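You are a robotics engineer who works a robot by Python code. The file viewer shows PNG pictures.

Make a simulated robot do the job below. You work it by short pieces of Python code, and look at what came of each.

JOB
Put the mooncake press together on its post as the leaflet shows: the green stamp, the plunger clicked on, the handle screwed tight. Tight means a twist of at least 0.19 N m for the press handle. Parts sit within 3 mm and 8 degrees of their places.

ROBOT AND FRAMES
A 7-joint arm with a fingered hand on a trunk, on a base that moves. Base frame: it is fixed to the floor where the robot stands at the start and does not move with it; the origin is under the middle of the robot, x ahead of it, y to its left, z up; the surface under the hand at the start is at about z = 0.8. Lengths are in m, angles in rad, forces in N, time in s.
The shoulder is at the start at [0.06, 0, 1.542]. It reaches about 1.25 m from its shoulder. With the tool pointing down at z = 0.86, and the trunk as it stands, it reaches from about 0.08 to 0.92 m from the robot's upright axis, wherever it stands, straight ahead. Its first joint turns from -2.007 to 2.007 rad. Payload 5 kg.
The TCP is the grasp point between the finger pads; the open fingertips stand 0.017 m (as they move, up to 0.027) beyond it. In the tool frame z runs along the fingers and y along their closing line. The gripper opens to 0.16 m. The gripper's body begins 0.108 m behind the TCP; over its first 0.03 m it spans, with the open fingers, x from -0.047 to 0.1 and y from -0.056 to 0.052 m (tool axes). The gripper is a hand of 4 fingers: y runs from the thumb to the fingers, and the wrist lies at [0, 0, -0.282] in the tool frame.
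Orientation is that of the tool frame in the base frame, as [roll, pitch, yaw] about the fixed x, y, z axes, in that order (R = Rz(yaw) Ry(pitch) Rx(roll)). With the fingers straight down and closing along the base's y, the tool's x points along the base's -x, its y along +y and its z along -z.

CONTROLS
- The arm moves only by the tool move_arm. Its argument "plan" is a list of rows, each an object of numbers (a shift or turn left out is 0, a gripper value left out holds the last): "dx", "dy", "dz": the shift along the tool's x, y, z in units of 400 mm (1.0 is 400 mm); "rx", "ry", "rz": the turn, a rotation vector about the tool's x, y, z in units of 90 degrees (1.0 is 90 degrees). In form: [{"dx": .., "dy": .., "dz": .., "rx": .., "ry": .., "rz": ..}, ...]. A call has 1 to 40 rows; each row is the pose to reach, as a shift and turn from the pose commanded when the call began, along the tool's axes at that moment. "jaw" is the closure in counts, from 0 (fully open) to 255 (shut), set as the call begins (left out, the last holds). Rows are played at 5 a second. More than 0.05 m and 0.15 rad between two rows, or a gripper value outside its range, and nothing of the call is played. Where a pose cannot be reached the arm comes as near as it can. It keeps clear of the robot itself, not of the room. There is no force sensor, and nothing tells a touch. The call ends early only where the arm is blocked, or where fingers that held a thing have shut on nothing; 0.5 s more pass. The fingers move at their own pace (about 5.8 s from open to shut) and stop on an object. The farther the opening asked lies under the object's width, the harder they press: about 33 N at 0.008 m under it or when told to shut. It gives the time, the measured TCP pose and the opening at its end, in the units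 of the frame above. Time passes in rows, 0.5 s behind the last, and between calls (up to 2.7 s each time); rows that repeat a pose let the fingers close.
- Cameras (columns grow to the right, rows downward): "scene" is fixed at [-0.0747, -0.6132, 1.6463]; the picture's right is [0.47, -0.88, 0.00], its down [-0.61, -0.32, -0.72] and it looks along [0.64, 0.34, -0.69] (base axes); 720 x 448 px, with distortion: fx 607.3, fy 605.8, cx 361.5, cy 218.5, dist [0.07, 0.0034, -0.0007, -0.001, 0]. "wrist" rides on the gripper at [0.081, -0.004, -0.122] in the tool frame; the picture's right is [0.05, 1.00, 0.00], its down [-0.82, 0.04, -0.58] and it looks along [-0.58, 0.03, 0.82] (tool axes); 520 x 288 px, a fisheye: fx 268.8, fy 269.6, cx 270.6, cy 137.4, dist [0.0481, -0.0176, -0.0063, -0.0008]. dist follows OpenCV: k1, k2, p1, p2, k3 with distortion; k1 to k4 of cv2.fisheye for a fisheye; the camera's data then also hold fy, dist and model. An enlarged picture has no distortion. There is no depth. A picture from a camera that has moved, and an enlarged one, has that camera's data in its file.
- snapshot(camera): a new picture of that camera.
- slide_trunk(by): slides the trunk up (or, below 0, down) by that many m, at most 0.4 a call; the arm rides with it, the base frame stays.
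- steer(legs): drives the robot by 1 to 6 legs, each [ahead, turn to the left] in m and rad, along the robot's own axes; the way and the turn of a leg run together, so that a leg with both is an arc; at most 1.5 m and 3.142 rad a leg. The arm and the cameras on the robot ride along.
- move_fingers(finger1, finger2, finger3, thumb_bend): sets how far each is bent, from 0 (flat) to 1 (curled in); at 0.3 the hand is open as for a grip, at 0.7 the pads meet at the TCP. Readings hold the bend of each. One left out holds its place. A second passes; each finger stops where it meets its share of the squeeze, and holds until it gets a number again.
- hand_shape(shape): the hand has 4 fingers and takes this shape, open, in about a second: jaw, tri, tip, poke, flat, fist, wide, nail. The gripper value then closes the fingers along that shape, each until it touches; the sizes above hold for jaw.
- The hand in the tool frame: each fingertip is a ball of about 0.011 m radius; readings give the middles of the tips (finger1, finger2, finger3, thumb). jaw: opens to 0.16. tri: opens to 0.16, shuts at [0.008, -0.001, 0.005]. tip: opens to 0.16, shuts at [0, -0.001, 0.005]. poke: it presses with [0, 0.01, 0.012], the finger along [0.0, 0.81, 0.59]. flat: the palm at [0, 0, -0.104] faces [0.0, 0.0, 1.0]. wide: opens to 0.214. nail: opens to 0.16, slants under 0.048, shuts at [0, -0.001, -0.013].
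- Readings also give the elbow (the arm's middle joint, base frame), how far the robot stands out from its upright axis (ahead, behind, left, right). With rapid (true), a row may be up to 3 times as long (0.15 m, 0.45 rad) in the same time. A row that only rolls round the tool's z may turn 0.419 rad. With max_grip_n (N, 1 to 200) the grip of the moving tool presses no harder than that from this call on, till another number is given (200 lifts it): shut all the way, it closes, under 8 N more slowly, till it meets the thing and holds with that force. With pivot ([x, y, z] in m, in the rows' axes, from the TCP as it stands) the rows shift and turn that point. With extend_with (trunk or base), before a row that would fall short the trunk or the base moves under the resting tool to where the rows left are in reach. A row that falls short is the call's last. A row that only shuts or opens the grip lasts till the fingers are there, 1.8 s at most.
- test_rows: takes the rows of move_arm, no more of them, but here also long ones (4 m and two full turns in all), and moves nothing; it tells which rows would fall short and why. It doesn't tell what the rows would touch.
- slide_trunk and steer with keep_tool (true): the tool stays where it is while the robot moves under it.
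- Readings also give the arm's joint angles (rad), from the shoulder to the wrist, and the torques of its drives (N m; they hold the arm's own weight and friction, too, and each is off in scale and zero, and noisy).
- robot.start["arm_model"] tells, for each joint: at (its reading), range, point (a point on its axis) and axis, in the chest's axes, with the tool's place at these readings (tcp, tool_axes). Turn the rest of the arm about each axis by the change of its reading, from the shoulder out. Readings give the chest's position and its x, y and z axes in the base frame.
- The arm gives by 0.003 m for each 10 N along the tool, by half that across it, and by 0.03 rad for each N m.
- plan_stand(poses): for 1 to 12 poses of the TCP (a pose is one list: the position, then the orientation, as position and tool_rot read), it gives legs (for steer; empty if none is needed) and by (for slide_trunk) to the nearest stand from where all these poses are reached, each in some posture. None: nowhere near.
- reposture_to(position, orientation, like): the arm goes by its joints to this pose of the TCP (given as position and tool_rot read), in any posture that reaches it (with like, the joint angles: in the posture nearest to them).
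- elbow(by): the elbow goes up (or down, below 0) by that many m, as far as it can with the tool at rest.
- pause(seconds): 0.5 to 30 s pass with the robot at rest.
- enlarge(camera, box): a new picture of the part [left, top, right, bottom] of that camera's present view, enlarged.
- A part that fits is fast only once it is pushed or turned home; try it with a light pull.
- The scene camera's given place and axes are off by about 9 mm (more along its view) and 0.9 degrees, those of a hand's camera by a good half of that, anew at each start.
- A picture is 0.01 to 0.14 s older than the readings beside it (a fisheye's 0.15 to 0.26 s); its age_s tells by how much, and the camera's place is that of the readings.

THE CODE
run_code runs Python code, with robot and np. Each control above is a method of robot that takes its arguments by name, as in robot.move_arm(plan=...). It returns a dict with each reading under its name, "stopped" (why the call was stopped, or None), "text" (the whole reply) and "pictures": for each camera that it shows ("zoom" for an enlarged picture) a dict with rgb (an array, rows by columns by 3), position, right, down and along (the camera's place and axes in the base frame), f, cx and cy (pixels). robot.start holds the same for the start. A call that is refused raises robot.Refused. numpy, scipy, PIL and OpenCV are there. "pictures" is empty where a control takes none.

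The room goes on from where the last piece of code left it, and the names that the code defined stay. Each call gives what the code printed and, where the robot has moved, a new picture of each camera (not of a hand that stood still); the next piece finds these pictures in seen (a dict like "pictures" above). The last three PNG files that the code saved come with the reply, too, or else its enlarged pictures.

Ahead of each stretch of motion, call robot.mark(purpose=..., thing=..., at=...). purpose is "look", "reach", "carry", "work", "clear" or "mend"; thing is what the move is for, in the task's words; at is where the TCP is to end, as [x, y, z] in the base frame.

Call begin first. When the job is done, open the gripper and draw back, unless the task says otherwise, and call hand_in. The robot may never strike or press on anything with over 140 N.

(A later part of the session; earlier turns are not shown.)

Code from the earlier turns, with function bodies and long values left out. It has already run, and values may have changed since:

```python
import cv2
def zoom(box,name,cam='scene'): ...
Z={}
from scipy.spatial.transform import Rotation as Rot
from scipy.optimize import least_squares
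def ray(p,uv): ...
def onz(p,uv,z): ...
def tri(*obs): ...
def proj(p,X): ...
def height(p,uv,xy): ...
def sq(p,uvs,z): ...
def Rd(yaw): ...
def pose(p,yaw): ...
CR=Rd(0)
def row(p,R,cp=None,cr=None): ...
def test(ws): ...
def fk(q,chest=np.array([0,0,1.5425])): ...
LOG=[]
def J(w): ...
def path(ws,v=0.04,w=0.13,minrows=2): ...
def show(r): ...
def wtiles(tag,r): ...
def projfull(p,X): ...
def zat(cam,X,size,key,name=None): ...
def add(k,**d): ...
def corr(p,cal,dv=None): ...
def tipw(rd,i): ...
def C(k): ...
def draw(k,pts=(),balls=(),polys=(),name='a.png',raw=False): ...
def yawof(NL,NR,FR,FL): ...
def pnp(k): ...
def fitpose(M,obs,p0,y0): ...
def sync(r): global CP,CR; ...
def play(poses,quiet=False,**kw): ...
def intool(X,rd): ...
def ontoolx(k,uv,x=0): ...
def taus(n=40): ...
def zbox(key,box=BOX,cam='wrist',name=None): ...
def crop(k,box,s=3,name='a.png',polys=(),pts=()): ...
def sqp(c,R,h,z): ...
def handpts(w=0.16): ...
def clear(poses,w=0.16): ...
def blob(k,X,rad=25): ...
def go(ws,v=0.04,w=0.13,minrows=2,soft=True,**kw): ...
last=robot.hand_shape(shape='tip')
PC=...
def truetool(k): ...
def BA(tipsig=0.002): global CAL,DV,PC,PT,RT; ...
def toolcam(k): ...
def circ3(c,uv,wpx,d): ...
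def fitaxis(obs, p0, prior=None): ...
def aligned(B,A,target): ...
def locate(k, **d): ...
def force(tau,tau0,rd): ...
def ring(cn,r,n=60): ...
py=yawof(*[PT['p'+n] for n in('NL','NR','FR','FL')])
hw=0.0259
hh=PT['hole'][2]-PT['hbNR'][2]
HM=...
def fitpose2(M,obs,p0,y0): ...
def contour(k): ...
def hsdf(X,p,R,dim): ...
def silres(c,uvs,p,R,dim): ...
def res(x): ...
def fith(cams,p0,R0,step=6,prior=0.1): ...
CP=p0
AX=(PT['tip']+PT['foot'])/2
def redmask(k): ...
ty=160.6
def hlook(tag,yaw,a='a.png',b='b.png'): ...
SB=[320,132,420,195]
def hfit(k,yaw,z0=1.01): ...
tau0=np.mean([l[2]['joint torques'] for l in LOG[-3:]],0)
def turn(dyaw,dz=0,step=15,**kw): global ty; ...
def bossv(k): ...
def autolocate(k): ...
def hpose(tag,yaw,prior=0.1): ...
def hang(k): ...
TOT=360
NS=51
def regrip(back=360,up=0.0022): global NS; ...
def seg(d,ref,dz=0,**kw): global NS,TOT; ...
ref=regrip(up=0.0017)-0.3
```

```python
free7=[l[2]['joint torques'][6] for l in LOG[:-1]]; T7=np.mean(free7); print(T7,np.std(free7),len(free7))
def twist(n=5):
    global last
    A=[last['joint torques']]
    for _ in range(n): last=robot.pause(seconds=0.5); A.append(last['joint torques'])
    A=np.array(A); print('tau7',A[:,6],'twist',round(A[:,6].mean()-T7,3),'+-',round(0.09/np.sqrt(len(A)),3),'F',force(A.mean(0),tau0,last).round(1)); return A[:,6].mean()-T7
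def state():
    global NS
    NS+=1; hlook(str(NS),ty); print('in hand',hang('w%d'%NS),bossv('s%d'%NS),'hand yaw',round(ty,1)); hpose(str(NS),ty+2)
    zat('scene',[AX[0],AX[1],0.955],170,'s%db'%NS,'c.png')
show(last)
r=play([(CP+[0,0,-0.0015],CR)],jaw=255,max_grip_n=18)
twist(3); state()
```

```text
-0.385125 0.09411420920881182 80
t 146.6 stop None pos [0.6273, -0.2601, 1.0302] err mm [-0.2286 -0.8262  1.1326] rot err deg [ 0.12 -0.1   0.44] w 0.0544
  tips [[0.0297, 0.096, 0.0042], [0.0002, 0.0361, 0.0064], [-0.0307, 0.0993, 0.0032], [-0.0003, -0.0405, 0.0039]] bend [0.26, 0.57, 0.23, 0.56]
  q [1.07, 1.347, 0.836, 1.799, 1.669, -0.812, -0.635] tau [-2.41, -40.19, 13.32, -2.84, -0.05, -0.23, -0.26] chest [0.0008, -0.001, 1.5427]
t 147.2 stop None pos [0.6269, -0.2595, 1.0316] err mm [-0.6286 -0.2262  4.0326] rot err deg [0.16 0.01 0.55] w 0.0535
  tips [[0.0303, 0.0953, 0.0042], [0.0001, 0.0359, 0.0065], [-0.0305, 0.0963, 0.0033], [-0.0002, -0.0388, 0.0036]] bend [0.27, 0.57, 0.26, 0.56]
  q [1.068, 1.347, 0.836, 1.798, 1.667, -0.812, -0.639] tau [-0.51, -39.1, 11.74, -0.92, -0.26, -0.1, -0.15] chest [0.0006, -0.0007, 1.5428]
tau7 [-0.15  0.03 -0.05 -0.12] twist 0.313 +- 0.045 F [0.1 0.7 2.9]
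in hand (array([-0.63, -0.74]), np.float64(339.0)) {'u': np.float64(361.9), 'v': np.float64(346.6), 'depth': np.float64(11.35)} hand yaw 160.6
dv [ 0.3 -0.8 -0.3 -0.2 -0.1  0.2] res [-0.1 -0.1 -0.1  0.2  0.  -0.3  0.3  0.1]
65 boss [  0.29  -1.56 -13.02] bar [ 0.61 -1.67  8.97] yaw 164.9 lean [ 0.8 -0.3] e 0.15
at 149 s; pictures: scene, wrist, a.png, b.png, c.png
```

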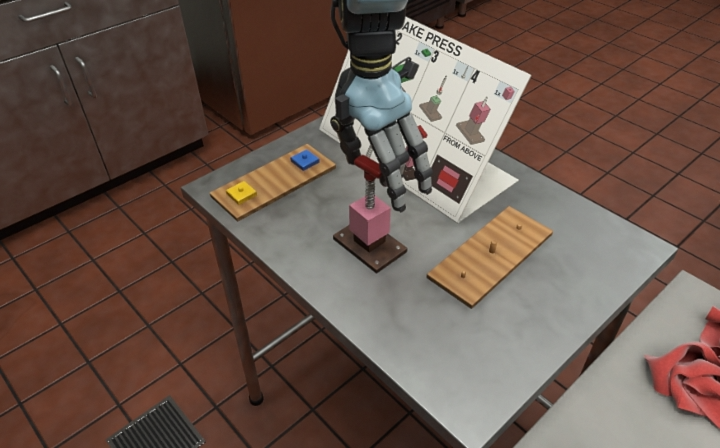

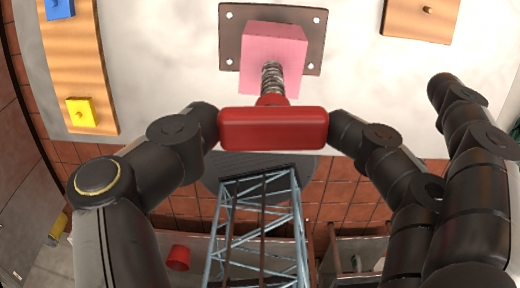

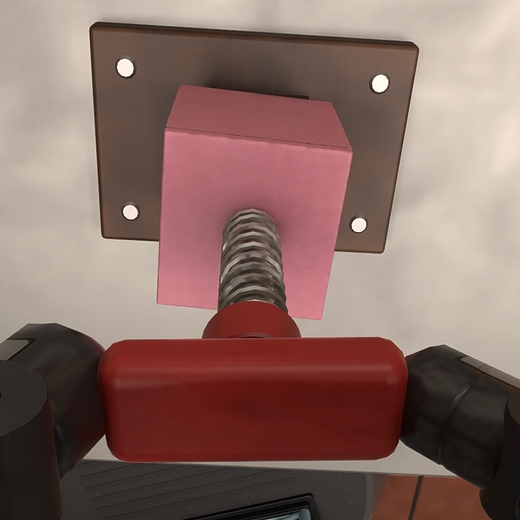

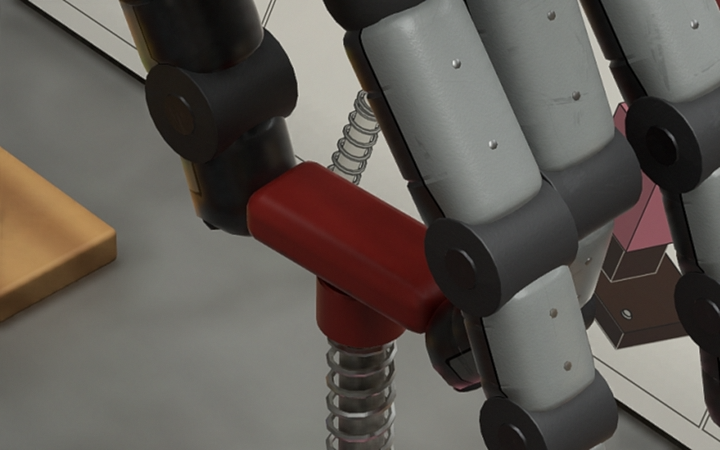

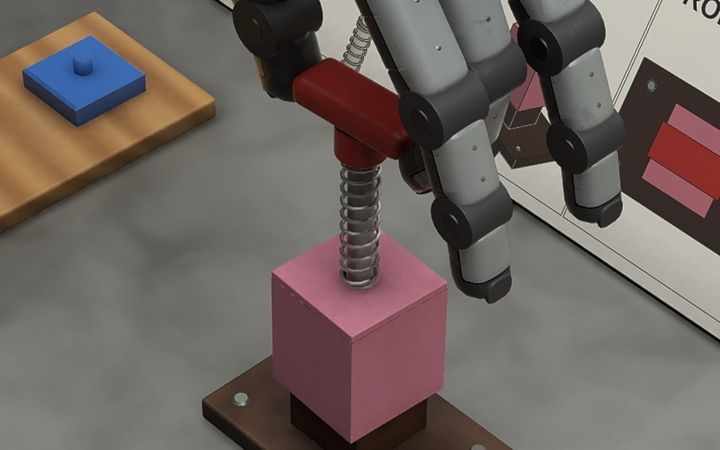

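```python
r=turn(-1.2,0)
twist(5); state()
def housing(k,name='a.png'):
    # edge fit of the housing's outline in a scene zoom
    im=Z[k]['rgb'].astype(float); m=((im[...,0]>1.35*im[...,1])&(im[...,2]>1.08*im[...,1])&(im[...,0]>85)).astype(np.uint8)
    m=cv2.morphologyEx(m,cv2.MORPH_OPEN,np.ones((3,3))); cs,_=cv2.findContours(m,cv2.RETR_EXTERNAL,cv2.CHAIN_APPROX_NONE); uv=max(cs,key=cv2.contourArea)[::4,0].astype(float); c=C(k)
    def res(x):
        R=Rot.from_euler('z',x[2]); p=np.array([x[0],x[1],x[3]]); V=proj(c,np.array(sqp(p,R,x[4],0)+sqp(p,R,x[4],-hh))).astype(np.float32); hull=cv2.convexHull(V)
        return np.r_[[cv2.pointPolygonTest(hull,tuple(q),True) for q in uv],(x[3]-0.9368)/0.0001]
    s=least_squares(res,[AX[0],AX[1],np.radians(-21),0.9368,hw],x_scale=[.001,.001,.02,.001,.001],diff_step=1e-4,loss='cauchy',f_scale=1)
    print(k,'housing xy',((s.x[:2]-PC[:2])*1000).round(1),'yaw',np.degrees(s.x[2]).round(2),'z',s.x[3].round(4),'hw',s.x[4].round(4),np.median(np.abs(s.fun)).round(2))
for k in('s33','s47b','s49b','s51b','s65b','s%db'%NS): housing(k)
```

```text
t 149.3 stop None pos [0.6271, -0.2593, 1.0315] err mm [-0.4168 -0.0305  3.9326] rot err deg [ 0.08 -0.21  0.6 ] w 0.0535
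  tips [[0.0303, 0.0953, 0.0042], [0.0001, 0.0359, 0.0065], [-0.0305, 0.0945, 0.0041], [-0.0002, -0.0388, 0.0036]] bend [0.27, 0.57, 0.27, 0.56]
  q [1.066, 1.347, 0.834, 1.798, 1.665, -0.81, -0.614] tau [-1.5, -37.66, 11.95, -1.2, -0.05, 0.4, -0.07] chest [0.0006, -0.0007, 1.5428]
F [-0.3868 -0.5349  5.4633] [4.363, -2.269]
tau7 [-0.07  0.04  0.06 -0.03 -0.08  0.1 ] twist 0.388 +- 0.037 F [-0.2  0.3  4.2]
in hand (array([-0.76, -0.72]), np.float64(339.2)) {'u': np.float64(361.4), 'v': np.float64(346.5), 'depth': np.float64(11.31)} hand yaw 159.4
dv [-0.1 -1.3 -0.8 -0.4  0.  -0. ] res [-0.4 -0.1 -0.   0.1 -0.  -0.2  0.5  0. ]
66 boss [  0.07  -1.72 -12.9 ] bar [ 0.53 -1.81  9.09] yaw 163.9 lean [ 1.2 -0.2] e 0.19
s33 housing xy [0.6 1. ] yaw -19.16 z 0.9368 hw 0.0255 0.7
s47b housing xy [0.4 0.6] yaw -21.5 z 0.9368 hw 0.0255 1.16
s49b housing xy [0.3 0.5] yaw -21.75 z 0.9368 hw 0.0255 0.85
s51b housing xy [0.5 0.6] yaw -21.9 z 0.9368 hw 0.0255 0.84
s65b housing xy [ 1.5 -1.8] yaw -23.01 z 0.9368 hw 0.0236 5.85
s66b housing xy [ 1.3 -1. ] yaw -23.13 z 0.9368 hw 0.0243 4.66
at 152 s; pictures: scene, wrist, a.png, b.png, c.png
```

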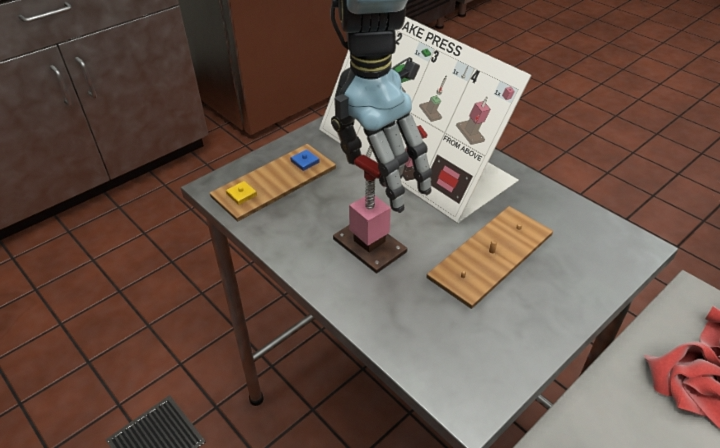

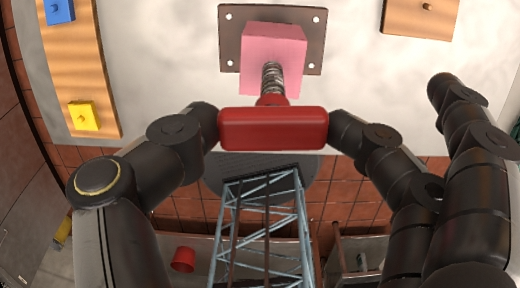

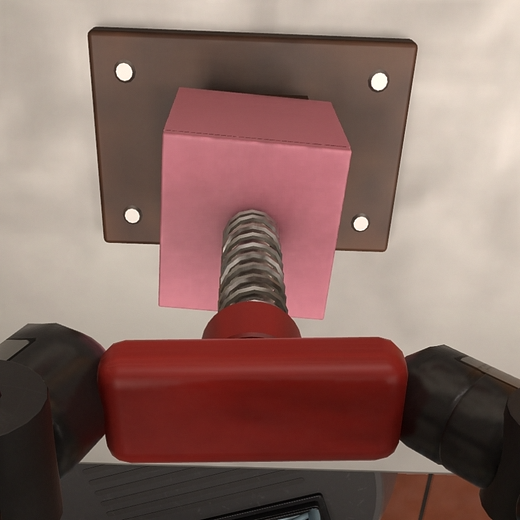

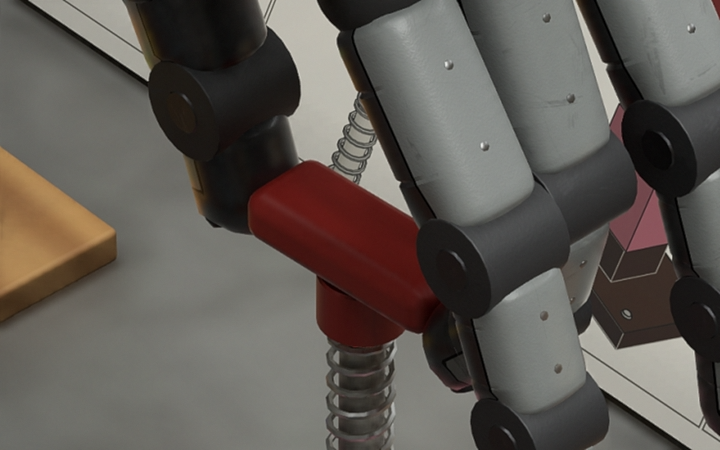

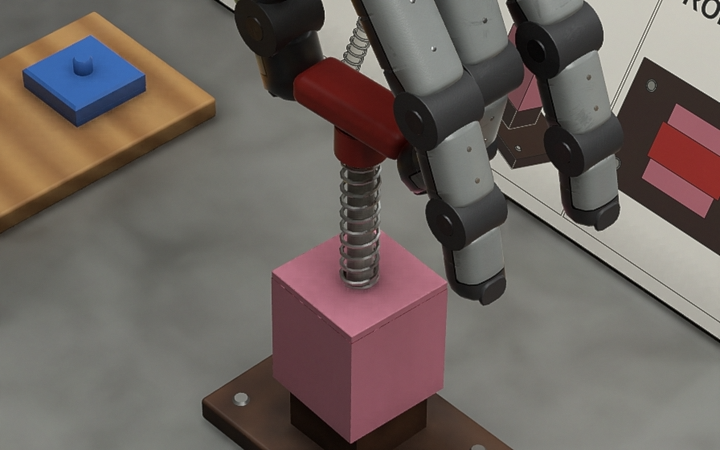

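```python
robot.mark(purpose='clear',thing='handle',at=[0.60,-0.30,1.16])
r=turn(1.0,0.0025,jaw=J(0.085))
r=play([(CP,CR)],jaw=J(0.085),quiet=True); print(r['grip_width'])
if r['grip_width']<0.068: r=play([(CP,CR)]*3,quiet=True); print(r['grip_width'])
assert r['grip_width']>0.066
state()
r=go([(CP+[0,0,0.045],ty),([0.61,-0.285,1.16],ty)],v=0.03)
zat('scene',[AX[0],AX[1],0.945],190,'sf','a.png')
zbox('sf2',SB,'scene','b.png')
zat('wrist',[AX[0],AX[1],0.97],110,'wf','c.png')
housing('sf'); print(bossv('sf2'))
```

```text
t 152.5 stop None pos [0.6279, -0.2598, 1.0312] err mm [ 0.3734 -0.5269  1.1326] rot err deg [-0.07 -0.1   0.23] w 0.0568
  tips [[0.0303, 0.0953, 0.0042], [-0.0001, 0.0384, 0.0063], [-0.0305, 0.0945, 0.0041], [0.0, -0.0402, 0.0043]] bend [0.27, 0.56, 0.27, 0.55]
  q [1.068, 1.346, 0.834, 1.798, 1.667, -0.812, -0.627] tau [-1.65, -40.16, 13.66, -1.52, -0.27, 0.27, -0.36] chest [0.0008, -0.0009, 1.5427]
F [-0.599   0.1896  0.957 ] [4.363, -2.269]
0.0811
in hand (array([-0.86, -0.71]), np.float64(342.5)) {'u': np.float64(360.1), 'v': np.float64(346.8), 'depth': np.float64(11.42)} hand yaw 160.4
dv [-0.7 -0.9 -1.  -0.3  0.2 -0. ] res [-0.3 -0.1  0.1 -0.  -0.2 -0.2  0.6  0.2]
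67 boss [ -0.31  -1.1  -12.79] bar [ 0.   -1.16  9.21] yaw 164.4 lean [ 0.8 -0.1] e 0.12
t 155.0 stop None pos [0.6114, -0.2851, 1.1603] err mm [ 1.4 -0.1  0.3] rot err deg [ 0.05 -0.14  0.12] w 0.083
  tips [[0.03, 0.1231, -0.0125], [-0.0003, 0.0525, 0.0059], [-0.03, 0.1249, -0.0154], [-0.0003, -0.0547, 0.0043]] bend [0.03, 0.49, 0.01, 0.5]
  q [1.196, 1.162, 0.972, 1.906, 1.836, -0.901, -0.74] tau [-1.1, -37.17, 15.06, -3.13, -0.15, -0.09, -0.41] chest [-0.0004, 0.0009, 1.5422]
sf housing xy [ 1.1 -0.6] yaw -22.43 z 0.9368 hw 0.0245 3.02
{'u': np.float64(359.6), 'v': np.float64(347.5), 'depth': np.float64(11.63)}
at 155 s; pictures: scene, wrist, a.png, b.png, c.png
```

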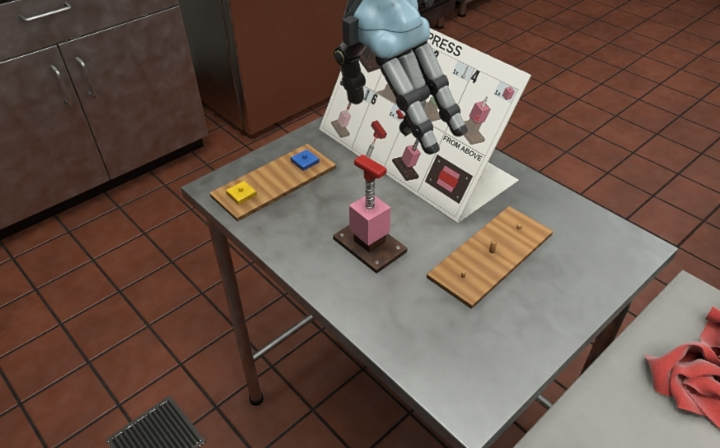

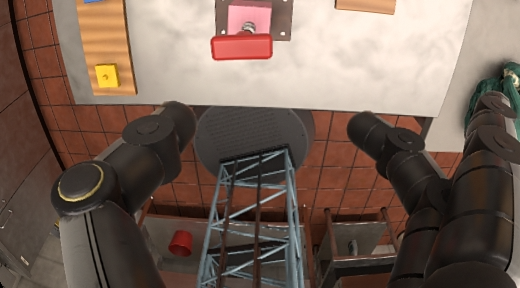

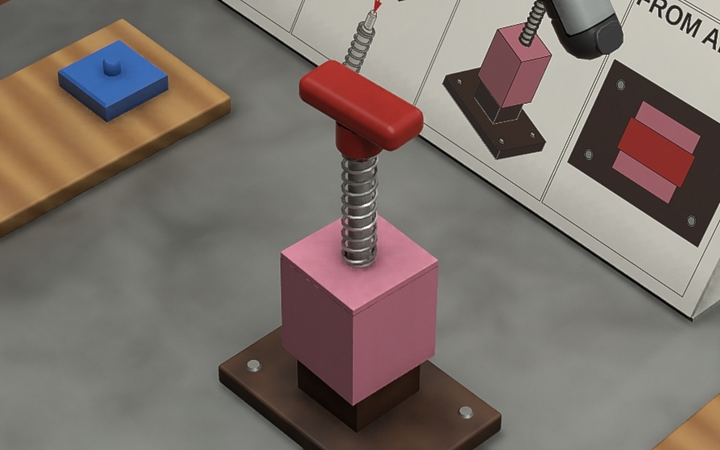

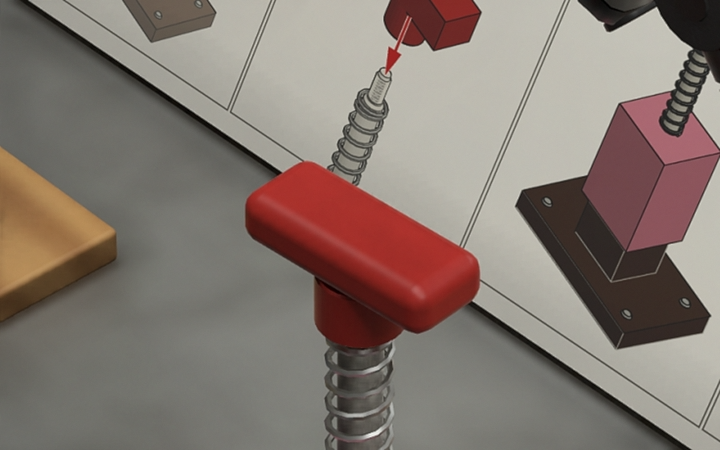

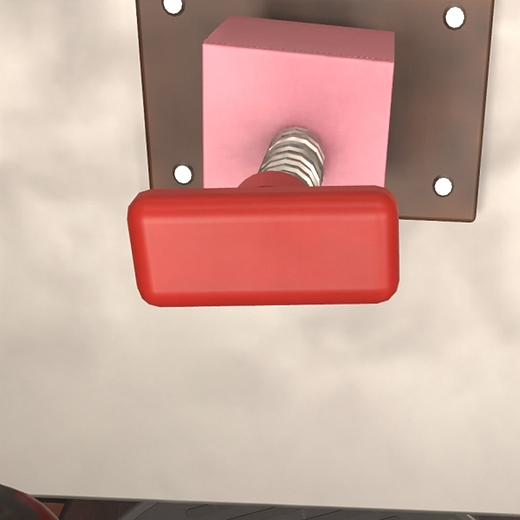

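```python
locate('wf',sFR=(455,17.5),sNL=(182.5,174.5),sNR=(443,186.5))
Hp,HR=fitpose2(HM,{'wf':dict(FL=(202.5,44),FR=(394,63)),'sf':dict(NL=(281,252),NR=(353.5,310),FR=(438.5,261),bNR=(353.5,405))},[AX[0],AX[1],0.875],-22)
print('housing off mm',(Hp-PC)[:2]*1000,'top z',Hp[2]+hh,'post yaw',py)
Hp,HR,e=fith({'wf':C('wf'),'sf2':C('sf2')},PT['tip']-[0,0,0.013],Rot.from_euler('z',-16,degrees=True),prior=0.03)
print('handle off mm',(Hp+HR.apply([0,0,.022])-PC)[:2]*1000,'depth',(PT['tip']-Hp)[2]*1000,HR.as_euler('xyz',degrees=True),e)
```

```text
dv [ 2.9  0.2 -1.5  0.  -1.6  0. ] res [-0.4 -0.1  0.6 -0.3 -0.4 -0.1]
pos [ 0.6292 -0.2601  0.8754] rpy [  0.1  -0.1 -22. ] lag 0.0001 res [ 0.9 -0.1 -1.7  0.8  1.5 -0.1  0.7  0.3 -0.1 -0.2 -0.2 -0.1  0.1]
housing off mm [ 0.2034 -0.021 ] top z 0.9372049447890541 post yaw -19.087922317952145
handle off mm [-0.1903 -0.5749] depth 13.292137833838868 [  0.6269  -0.1083 -15.713 ] 0.16752220610908966
at 155 s; pictures: none, as the robot has not moved
```

Request:
hand_in()

```text
Handed in.
```

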